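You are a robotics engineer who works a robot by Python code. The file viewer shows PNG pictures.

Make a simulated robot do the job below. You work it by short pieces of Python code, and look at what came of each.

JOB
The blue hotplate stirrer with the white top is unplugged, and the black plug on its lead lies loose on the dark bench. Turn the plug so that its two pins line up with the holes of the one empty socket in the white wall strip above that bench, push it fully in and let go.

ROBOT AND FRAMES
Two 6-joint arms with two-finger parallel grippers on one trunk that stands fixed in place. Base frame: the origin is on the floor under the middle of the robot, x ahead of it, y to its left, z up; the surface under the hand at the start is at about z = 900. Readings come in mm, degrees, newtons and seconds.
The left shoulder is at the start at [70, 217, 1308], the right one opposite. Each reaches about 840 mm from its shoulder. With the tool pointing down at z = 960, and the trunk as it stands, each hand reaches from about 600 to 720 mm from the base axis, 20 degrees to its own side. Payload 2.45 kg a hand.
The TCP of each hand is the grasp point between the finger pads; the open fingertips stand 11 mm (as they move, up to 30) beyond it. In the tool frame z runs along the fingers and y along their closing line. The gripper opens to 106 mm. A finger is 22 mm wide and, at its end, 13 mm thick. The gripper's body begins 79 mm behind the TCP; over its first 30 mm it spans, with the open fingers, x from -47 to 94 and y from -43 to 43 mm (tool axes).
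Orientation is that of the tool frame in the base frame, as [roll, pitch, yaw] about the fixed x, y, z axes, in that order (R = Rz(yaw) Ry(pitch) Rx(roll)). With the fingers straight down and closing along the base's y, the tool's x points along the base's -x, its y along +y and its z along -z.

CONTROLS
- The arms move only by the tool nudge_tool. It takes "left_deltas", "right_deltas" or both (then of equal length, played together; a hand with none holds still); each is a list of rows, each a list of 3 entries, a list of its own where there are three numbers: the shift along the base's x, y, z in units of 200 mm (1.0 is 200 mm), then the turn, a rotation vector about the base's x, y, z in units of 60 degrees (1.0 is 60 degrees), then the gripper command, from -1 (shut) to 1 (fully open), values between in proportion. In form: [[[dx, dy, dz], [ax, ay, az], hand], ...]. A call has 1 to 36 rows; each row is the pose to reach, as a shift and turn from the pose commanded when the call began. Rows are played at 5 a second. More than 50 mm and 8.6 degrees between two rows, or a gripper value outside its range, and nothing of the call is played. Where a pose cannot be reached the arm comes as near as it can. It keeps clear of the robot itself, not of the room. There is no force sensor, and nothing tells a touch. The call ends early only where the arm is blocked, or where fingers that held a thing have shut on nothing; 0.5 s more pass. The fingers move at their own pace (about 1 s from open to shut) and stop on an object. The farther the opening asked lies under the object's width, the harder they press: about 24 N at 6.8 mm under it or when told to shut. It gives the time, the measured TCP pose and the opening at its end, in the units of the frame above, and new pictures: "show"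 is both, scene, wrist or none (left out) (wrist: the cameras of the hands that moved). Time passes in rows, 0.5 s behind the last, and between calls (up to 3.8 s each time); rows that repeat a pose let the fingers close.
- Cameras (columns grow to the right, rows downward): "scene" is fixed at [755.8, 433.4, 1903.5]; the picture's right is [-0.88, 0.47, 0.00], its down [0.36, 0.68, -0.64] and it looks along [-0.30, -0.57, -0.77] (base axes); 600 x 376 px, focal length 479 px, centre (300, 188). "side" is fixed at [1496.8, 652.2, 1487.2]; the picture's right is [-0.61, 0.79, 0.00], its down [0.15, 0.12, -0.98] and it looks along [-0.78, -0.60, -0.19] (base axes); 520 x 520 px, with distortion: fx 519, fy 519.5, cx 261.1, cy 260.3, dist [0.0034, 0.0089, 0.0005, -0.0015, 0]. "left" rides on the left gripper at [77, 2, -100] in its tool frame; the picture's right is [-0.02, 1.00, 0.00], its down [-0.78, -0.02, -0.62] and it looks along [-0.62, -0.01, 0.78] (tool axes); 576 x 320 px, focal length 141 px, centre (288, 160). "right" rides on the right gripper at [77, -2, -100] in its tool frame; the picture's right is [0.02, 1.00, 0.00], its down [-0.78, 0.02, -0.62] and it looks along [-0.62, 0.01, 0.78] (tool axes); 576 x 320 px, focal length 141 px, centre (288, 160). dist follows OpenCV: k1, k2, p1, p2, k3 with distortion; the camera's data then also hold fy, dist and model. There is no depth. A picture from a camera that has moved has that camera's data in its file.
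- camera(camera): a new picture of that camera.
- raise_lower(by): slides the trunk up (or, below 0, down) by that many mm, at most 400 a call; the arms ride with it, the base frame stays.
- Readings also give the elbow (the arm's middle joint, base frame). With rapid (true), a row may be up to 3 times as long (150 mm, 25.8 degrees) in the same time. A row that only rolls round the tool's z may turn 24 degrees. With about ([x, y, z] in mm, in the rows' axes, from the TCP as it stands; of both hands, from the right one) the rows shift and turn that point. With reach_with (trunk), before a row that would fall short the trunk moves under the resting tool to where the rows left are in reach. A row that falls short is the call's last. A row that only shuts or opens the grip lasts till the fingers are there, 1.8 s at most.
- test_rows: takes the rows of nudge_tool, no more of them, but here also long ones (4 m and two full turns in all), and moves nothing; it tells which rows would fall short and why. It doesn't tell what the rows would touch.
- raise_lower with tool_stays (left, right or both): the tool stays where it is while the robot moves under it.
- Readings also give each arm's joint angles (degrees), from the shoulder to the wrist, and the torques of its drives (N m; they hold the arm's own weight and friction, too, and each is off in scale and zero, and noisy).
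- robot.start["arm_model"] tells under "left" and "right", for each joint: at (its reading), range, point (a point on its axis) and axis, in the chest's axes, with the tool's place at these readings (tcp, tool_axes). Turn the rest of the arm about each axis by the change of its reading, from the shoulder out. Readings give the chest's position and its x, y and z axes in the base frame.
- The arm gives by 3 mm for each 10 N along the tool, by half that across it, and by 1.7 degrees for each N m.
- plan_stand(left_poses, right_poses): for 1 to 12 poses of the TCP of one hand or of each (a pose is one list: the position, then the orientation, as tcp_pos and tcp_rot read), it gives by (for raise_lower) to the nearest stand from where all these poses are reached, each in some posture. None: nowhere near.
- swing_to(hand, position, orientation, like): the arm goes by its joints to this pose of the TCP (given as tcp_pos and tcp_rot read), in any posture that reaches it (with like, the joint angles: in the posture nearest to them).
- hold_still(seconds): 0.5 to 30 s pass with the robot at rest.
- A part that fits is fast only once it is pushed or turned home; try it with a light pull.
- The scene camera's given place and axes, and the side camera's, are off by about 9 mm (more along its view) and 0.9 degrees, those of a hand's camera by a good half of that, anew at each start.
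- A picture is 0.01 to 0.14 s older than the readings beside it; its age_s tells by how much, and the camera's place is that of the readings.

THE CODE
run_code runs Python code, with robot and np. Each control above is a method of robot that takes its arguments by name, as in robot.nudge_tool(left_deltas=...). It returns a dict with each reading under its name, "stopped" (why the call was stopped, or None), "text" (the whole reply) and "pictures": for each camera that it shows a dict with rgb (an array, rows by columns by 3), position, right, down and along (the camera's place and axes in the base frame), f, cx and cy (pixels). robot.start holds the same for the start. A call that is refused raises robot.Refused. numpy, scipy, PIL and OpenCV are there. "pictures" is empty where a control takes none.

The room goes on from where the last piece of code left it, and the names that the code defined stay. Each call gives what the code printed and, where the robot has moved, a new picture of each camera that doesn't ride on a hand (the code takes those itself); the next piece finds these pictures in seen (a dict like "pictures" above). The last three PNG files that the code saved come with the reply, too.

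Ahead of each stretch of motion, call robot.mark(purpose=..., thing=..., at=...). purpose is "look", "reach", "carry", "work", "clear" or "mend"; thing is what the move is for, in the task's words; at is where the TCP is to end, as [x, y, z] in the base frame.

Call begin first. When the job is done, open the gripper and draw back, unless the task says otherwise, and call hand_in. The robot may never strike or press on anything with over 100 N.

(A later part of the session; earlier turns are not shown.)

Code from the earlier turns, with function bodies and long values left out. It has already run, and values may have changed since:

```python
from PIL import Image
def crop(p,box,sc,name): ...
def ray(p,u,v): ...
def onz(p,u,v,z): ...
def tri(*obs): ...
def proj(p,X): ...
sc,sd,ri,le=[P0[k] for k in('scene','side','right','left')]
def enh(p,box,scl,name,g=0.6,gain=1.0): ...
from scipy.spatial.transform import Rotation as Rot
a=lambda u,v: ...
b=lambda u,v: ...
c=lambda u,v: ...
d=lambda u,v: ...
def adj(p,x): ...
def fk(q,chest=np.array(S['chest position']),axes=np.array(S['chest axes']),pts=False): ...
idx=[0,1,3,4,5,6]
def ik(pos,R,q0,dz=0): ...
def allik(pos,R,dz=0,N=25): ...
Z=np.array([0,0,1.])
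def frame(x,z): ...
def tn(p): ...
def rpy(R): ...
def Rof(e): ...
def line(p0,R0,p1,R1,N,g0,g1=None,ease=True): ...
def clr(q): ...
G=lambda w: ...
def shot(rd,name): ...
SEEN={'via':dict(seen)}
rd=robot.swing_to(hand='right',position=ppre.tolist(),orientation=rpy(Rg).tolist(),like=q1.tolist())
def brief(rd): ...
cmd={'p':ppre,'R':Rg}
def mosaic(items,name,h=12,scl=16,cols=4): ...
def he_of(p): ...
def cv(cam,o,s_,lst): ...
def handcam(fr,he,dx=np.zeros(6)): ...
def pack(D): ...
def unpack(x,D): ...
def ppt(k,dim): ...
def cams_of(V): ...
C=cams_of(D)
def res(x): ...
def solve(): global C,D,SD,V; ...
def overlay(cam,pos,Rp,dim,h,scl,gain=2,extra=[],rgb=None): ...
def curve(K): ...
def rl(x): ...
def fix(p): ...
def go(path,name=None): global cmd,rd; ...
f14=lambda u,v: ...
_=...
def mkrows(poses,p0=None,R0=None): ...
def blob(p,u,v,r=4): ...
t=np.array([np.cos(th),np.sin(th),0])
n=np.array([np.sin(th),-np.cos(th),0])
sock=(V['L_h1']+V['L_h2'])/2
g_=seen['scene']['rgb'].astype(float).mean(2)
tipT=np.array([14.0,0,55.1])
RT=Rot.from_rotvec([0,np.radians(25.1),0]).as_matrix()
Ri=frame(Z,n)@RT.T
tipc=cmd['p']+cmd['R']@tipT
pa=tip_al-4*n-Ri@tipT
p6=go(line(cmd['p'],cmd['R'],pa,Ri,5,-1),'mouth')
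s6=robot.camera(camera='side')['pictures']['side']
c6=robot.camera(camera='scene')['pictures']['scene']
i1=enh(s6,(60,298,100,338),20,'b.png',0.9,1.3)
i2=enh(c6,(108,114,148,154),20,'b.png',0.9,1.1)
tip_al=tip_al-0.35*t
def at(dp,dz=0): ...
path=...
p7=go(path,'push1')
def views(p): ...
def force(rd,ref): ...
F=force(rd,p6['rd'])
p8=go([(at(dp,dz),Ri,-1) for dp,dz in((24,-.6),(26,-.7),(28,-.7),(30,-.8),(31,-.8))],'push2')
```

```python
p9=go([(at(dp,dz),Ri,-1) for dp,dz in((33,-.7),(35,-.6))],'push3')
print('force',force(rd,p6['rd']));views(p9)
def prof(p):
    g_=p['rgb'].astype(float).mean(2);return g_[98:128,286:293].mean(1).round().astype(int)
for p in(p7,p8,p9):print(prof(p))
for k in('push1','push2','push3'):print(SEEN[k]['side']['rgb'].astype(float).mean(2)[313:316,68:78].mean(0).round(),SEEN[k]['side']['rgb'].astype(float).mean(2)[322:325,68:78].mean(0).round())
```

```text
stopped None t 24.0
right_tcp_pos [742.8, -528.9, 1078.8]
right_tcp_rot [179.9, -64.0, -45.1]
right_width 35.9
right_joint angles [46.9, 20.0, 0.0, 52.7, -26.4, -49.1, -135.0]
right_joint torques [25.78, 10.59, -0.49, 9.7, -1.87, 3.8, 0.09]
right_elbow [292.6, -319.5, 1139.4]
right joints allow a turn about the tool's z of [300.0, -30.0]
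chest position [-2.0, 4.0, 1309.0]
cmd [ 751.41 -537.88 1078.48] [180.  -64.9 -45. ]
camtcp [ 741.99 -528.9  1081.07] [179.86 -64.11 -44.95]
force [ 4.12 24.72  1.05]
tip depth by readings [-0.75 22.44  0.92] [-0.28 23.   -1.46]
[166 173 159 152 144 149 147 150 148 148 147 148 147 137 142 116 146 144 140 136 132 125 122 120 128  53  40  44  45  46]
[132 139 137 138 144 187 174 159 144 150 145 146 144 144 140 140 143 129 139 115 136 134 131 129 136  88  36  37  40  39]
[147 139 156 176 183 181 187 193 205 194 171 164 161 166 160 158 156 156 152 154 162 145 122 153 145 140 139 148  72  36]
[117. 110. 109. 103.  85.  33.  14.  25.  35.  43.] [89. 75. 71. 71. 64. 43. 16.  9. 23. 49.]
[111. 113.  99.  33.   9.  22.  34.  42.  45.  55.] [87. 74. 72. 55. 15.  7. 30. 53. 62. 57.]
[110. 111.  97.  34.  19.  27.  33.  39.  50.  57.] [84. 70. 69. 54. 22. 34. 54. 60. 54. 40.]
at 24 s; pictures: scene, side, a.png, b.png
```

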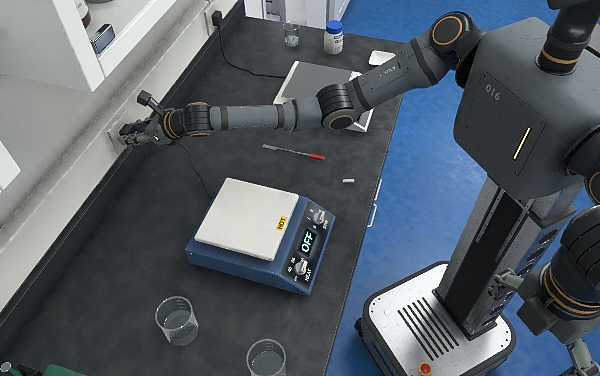

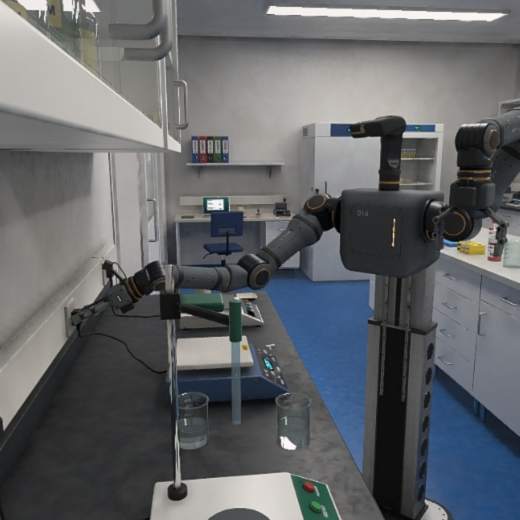

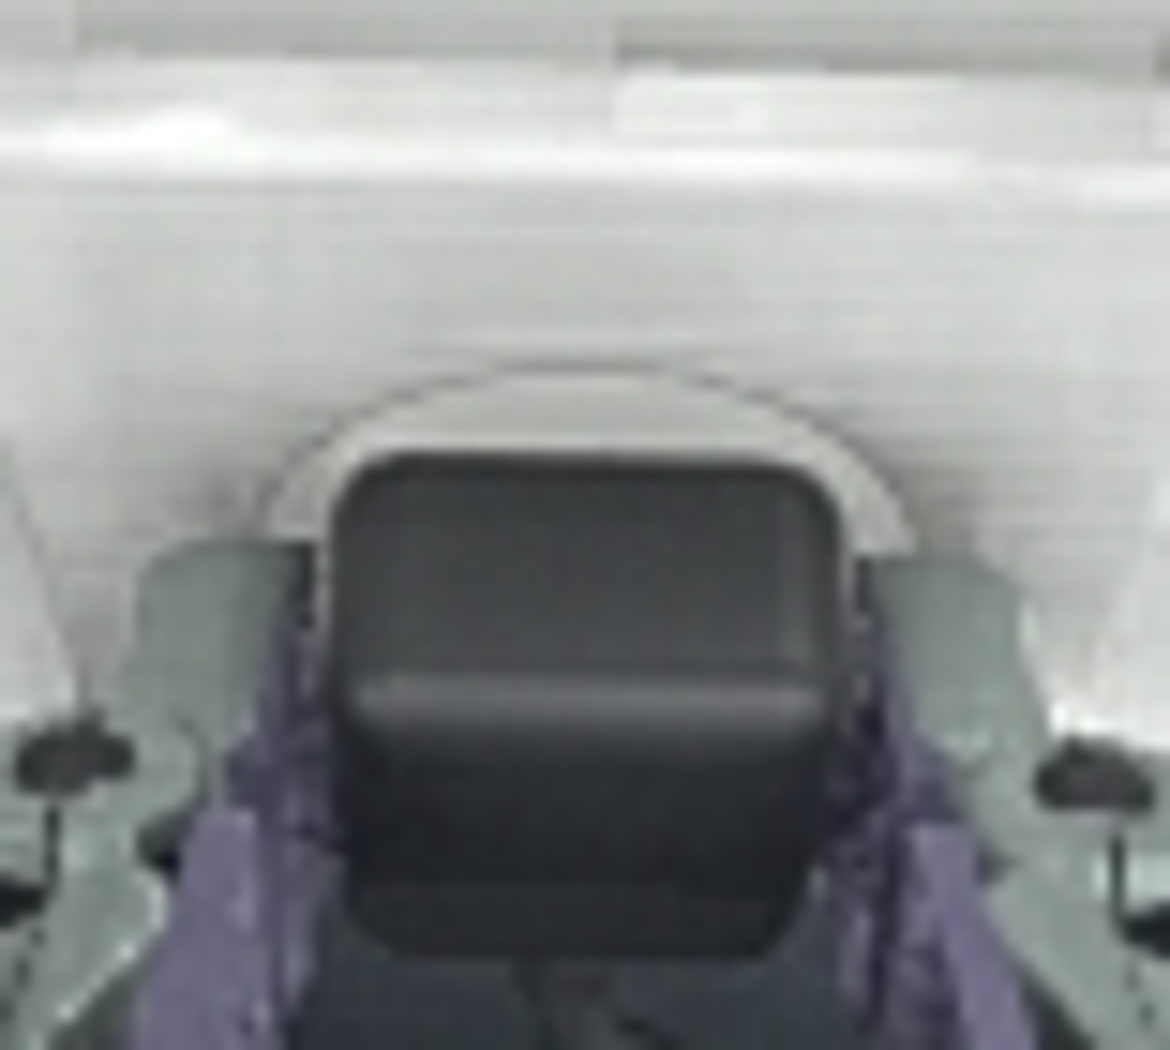

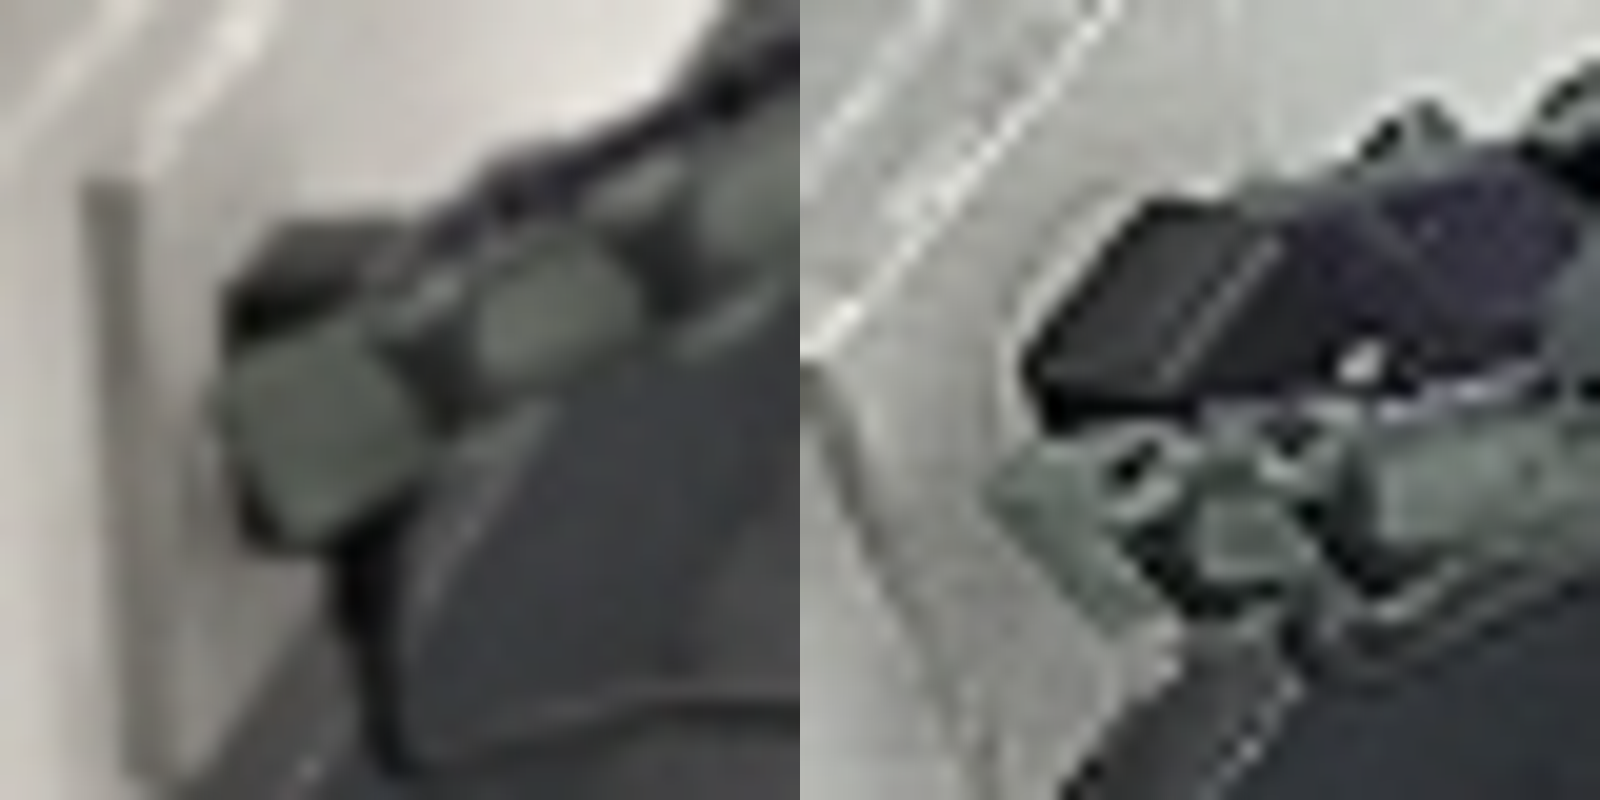

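```python
def edge(img,r0,r1,c0,c1):
    pr=img.astype(float).mean(2)[r0:r1,c0:c1].mean(0);i=np.argmin(np.diff(pr));hi=pr[max(i-2,0)];lo=pr[i:i+4].min();m=(hi+lo)/2
    j=max(i-2,0)+np.argmax(pr[max(i-2,0):]<m);return c0+.5+j-1+(pr[j-1]-m)/(pr[j-1]-pr[j]),pr.round()
def ont(cam,u,v,tt):
    o,d_=ray(cam,u,v);return o+d_*(tt-o@t)/(d_@t)
for k,c0 in(('front',88),('mouth',76),('push1',69),('push2',68),('push3',68)):
    u,pr=edge(SEEN[k]['side']['rgb'],313,315,c0,c0+9);print(k,round(u,2),pr,tn(ont(C['side'],u,314,sock@t+15)-sock))
print('pin tip front',tn(ont(C['side'],85.0,318.3,sock@t+9.5)-sock))
u,pr=edge(sd['rgb'],270,275,104,112);print('other plug',u,pr)
X2,_=tri((C['scene'],565/2.6,47/2.6),(C['start'],205/3.5,253/3.5),(C['via'],90+438/16,185+425/16));print(tn(X2-sock),_)
print(tn(ont(C['side'],u,272.5,X2@t+15)-sock))
g_=sd['rgb'].astype(float).mean(2)
for nm,r0,r1,c0,tt in(('ours',316,326,62,sock@t),('other',268,280,99,X2@t)):
    pr=g_[r0:r1,c0:c0+8].mean(0);print(nm,pr.round());w=np.clip(np.sort(pr)[-3]-pr-8,0,None)
    if nm=='other':w[6:]=0
    u=c0+.5+(w*np.arange(8)).sum()/w.sum();print(u,tn(ont(C['side'],u,(r0+r1)/2,tt+43)-sock))
i1=enh(sd,(96,256,126,290),24,'a.png',0.9,1.3)
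```

```text
front 92.1 [59. 60. 61. 59. 27. 19. 21. 21. 23.] [ 15.   -55.18  11.88]
Traceback (most recent call last):
  File "code30", line 8, in <module>
    u,pr=edge(SEEN[k]['side']['rgb'],313,315,c0,c0+9);print(k,round(u,2),pr,tn(ont(C['side'],u,314,sock@t+15)-sock))
              ~~~~^^^
KeyError: 'mouth'
at 24 s; pictures: none, as the robot has not moved
```

```python
SEEN['mouth']={'side':s6,'scene':c6}
for k,c0 in(('front',88),('mouth',76),('push1',69),('push2',68),('push3',68)):
    u,pr=edge(SEEN[k]['side']['rgb'],313,315,c0,c0+9);print(k,round(u,2),pr,tn(ont(C['side'],u,314,sock@t+15)-sock))
print('pin tip front',tn(ont(C['side'],85.0,318.3,sock@t+9.5)-sock))
u,pr=edge(sd['rgb'],270,275,104,112);print('other plug',u,pr)
X2,_=tri((C['scene'],565/2.6,47/2.6),(C['start'],205/3.5,253/3.5),(C['via'],90+438/16,185+425/16));print(tn(X2-sock),_)
print(tn(ont(C['side'],u,272.5,X2@t+15)-sock))
g_=sd['rgb'].astype(float).mean(2)
for nm,r0,r1,c0,tt in(('ours',316,326,62,sock@t),('other',268,280,99,X2@t)):
    pr=g_[r0:r1,c0:c0+8].mean(0);print(nm,pr.round());w=np.clip(np.sort(pr)[-3]-pr-8,0,None)
    if nm=='other':w[6:]=0
    u=c0+.5+(w*np.arange(8)).sum()/w.sum();print(u,tn(ont(C['side'],u,(r0+r1)/2,tt+43)-sock))
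i1=enh(sd,(96,256,126,290),24,'a.png',0.9,1.3)
```

```text
front 92.1 [59. 60. 61. 59. 27. 19. 21. 21. 23.] [ 15.   -55.18  11.88]
mouth 80.11 [140. 148. 153. 133.  48.  15.  20.  23.  34.] [ 15.   -25.    13.18]
push1 72.96 [110. 110. 104.  85.  32.  11.  14.  21.  29.] [15.   -7.12 13.95]
push2 71.11 [112. 114.  99.  33.   5.  12.  18.  26.  34.] [15.   -2.49 14.15]
push3 71.08 [111. 112.  98.  32.   8.  14.  20.  30.  45.] [15.   -2.41 14.15]
pin tip front [  9.5  -35.31  -0.71]
other plug 106.22222222222223 [113. 111.  49.  19.  23.  23.  24.  26.]
[-548.38  -12.15    1.99] [1.14 0.73 0.44]
[-533.38   -2.52    2.8 ]
ours [142. 140. 125.  90.  79.  93. 138. 153.]
66.37547080979284 [43.    3.6   4.41]
other [152. 150. 140.  90.  79. 116. 117.  69.]
103.27484433374845 [-505.38    3.18    3.71]
at 24 s; pictures: a.png
```

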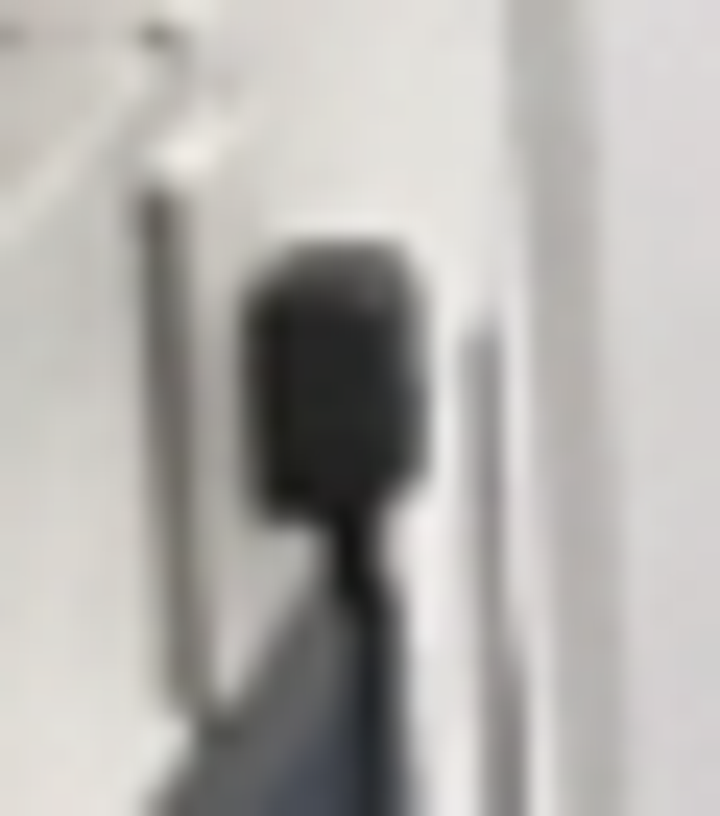

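```python
robot.mark(purpose='work',thing='black plug: light pull to check that it holds',at=at(19.8).tolist())
p10=go([(at(dp,dz),Ri,-1) for dp,dz in((31,-.5),(26,-.3),(22,-.1),(19.8,0))],'pull')
print('force',force(rd,p6['rd']));views(p10)
u,pr=edge(SEEN['pull']['side']['rgb'],313,315,68,77);print(u,pr,tn(ont(C['side'],u,314,sock@t+15)-sock));print(prof(p10))
```

```text
stopped None t 25.1
right_tcp_pos [742.6, -529.0, 1078.5]
right_tcp_rot [180.0, -64.7, -44.9]
right_width 35.9
right_joint angles [44.3, 20.3, 0.0, 57.4, -26.1, -50.5, -135.2]
right_joint torques [16.66, 4.02, -0.52, 7.82, -0.48, 0.46, 0.14]
right_elbow [287.9, -318.1, 1128.8]
right joints allow a turn about the tool's z of [300.0, -30.0]
chest position [4.9, -0.1, 1308.4]
cmd [ 740.66 -527.13 1079.08] [180.  -64.9 -45. ]
camtcp [ 742.63 -528.43 1080.63] [179.82 -64.57 -44.87]
force [-0.37 -5.87 -1.1 ]
tip depth by readings [ 0.08 22.66  0.92] [-0.2  23.06 -1.08]
71.13357843137256 [112. 114. 102.  34.   7.  13.  20.  31.  47.] [15.   -2.55 14.14]
[134 130 149 156 163 161 166 173 179 169 150 150 147 150 144 142 141 142 140 138 147 136 111 141 132 128 126 134  73  32]
at 25 s; pictures: scene, side, a.png, b.png
```

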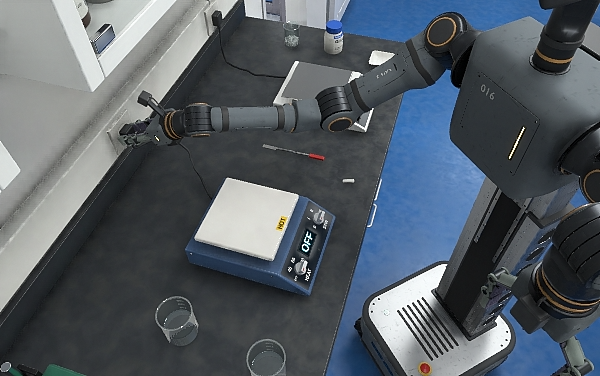

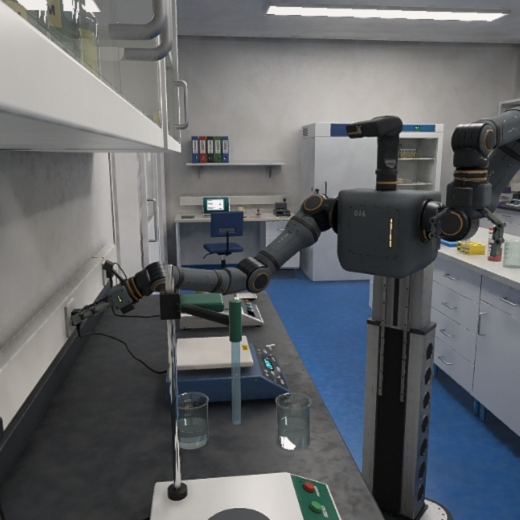

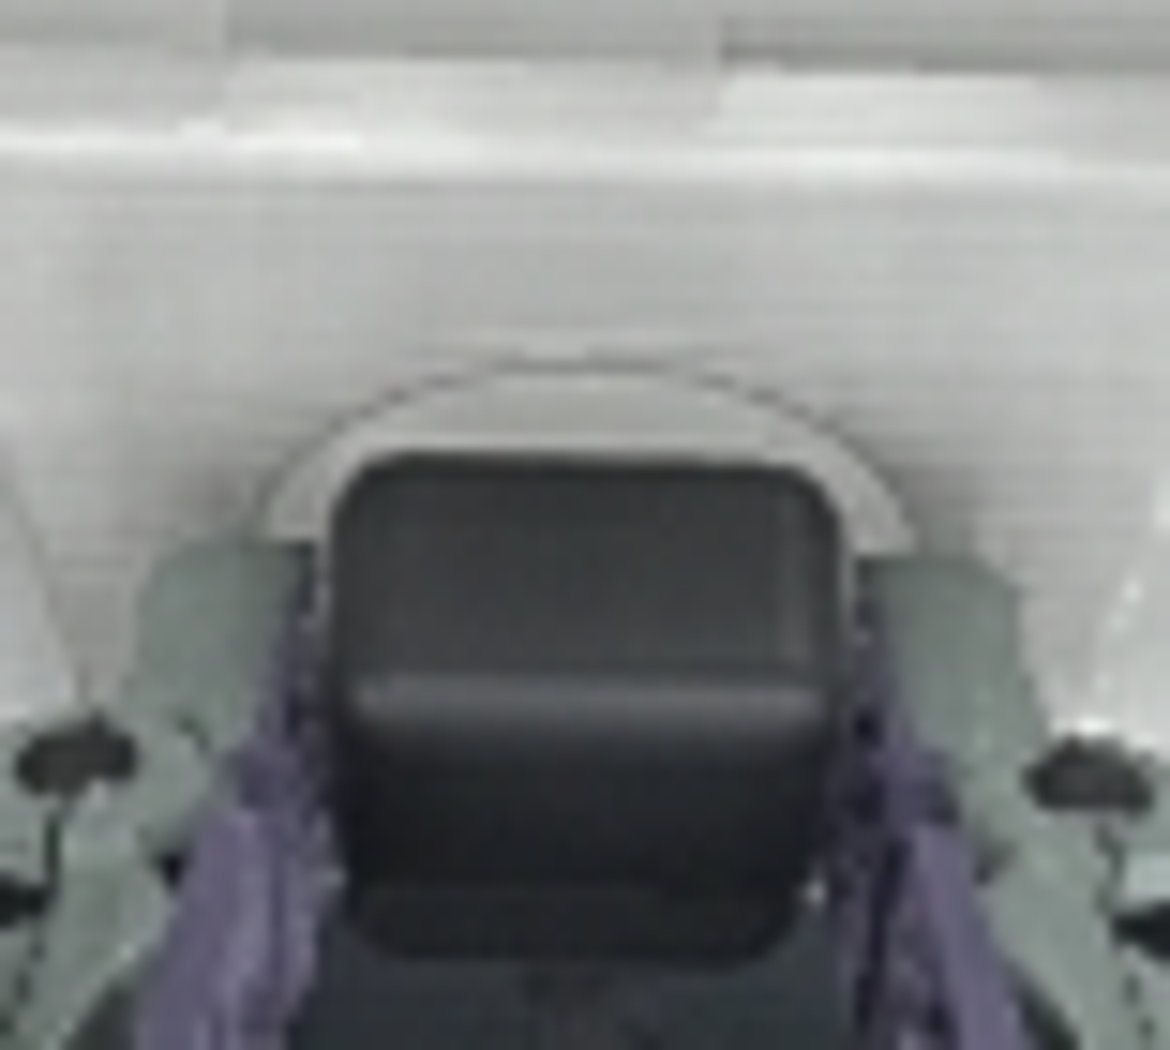

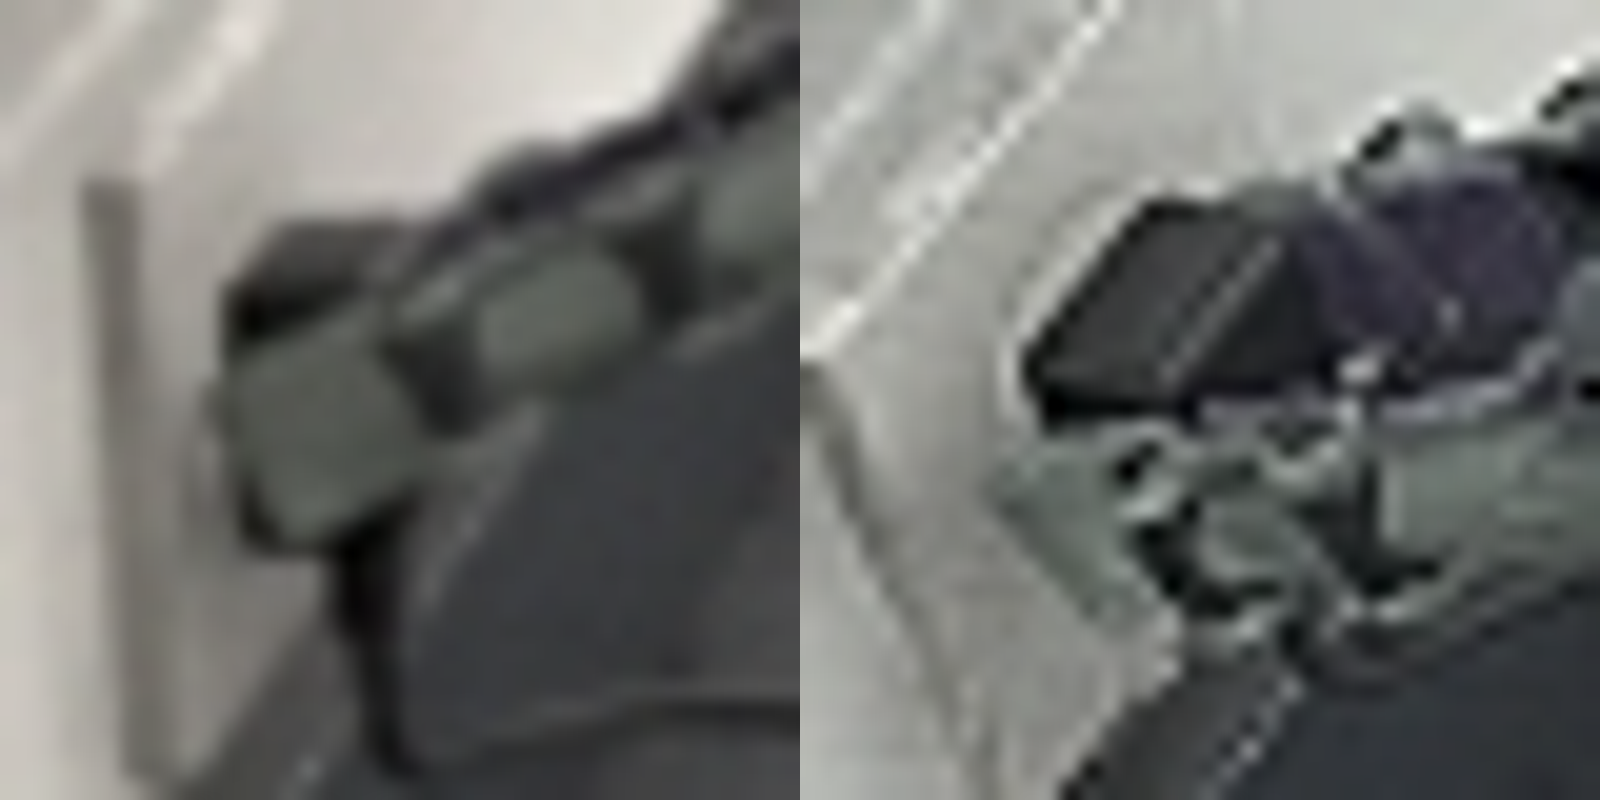

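```python
pb=cmd['p']-115*Ri[:,2]+10*Z
path=[(cmd['p'].copy(),Ri,G(62))]+line(cmd['p'],Ri,pb,Ri,9,G(66),G(90))
tx=robot.test_rows(right_deltas=mkrows(path))['text'];print(tx);assert 'every row' in tx
robot.mark(purpose='clear',thing='black plug',at=pb.tolist())
p11=go(path,'clear');views(p11)
u,pr=edge(SEEN['clear']['side']['rgb'],313,315,68,77);print(u,pr,tn(ont(C['side'],u,314,sock@t+15)-sock))
enh(p11,(0,0,576,320),2.5,'a.png',0.9,1)
```

```text
every row is in reach
stopped None t 28.8
right_tcp_pos [666.7, -452.9, 1137.4]
right_tcp_rot [179.8, -64.9, -45.1]
right_width 90.0
right_joint angles [30.7, 18.1, 0.0, 92.3, -24.5, -72.6, -140.7]
right_joint torques [16.83, 5.15, -0.59, 7.52, -0.81, 1.08, 0.11]
right_elbow [239.4, -310.4, 1081.0]
right joints allow a turn about the tool's z of [310.0, -30.0]
chest position [3.7, -0.1, 1309.2]
cmd [ 667.02 -453.49 1137.86] [180.  -64.9 -45. ]
camtcp [ 667.02 -453.28 1139.33] [179.76 -64.77 -45.02]
tip depth by readings [ -0.46 -83.91  59.82] [ -0.45 -84.38  58.02]
71.07299270072993 [119. 121. 107.  38.  16.  22.  23.  24.  25.] [15.   -2.4  14.15]
at 29 s; pictures: scene, side, b.png, a.png
```

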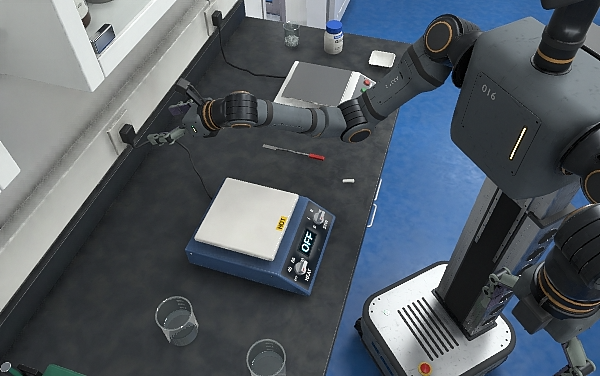

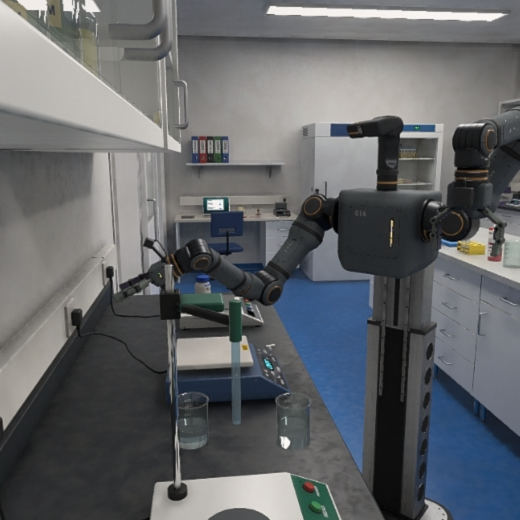

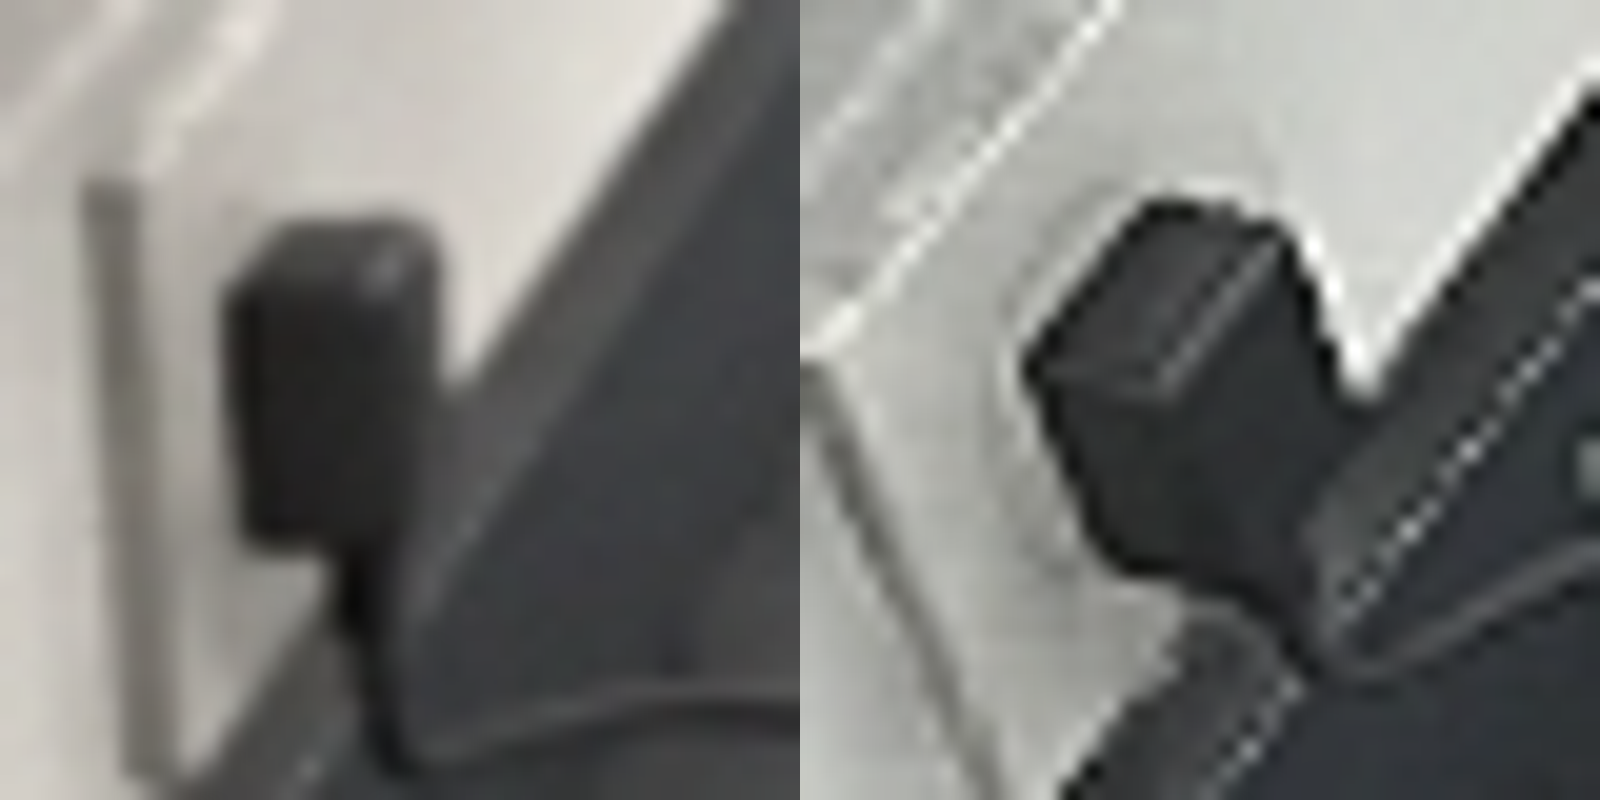

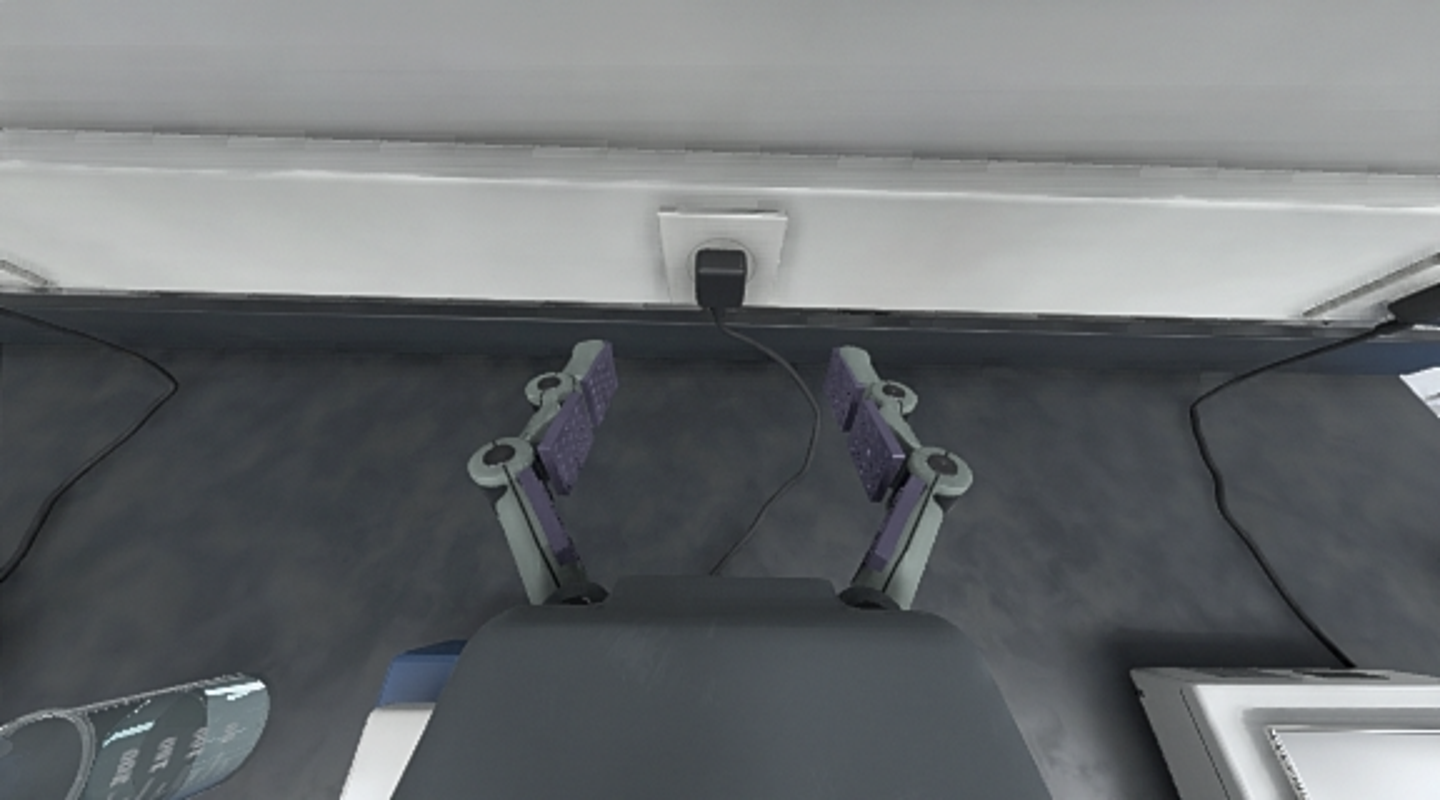

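Request:
hand_in()

```text
Handed in.
```

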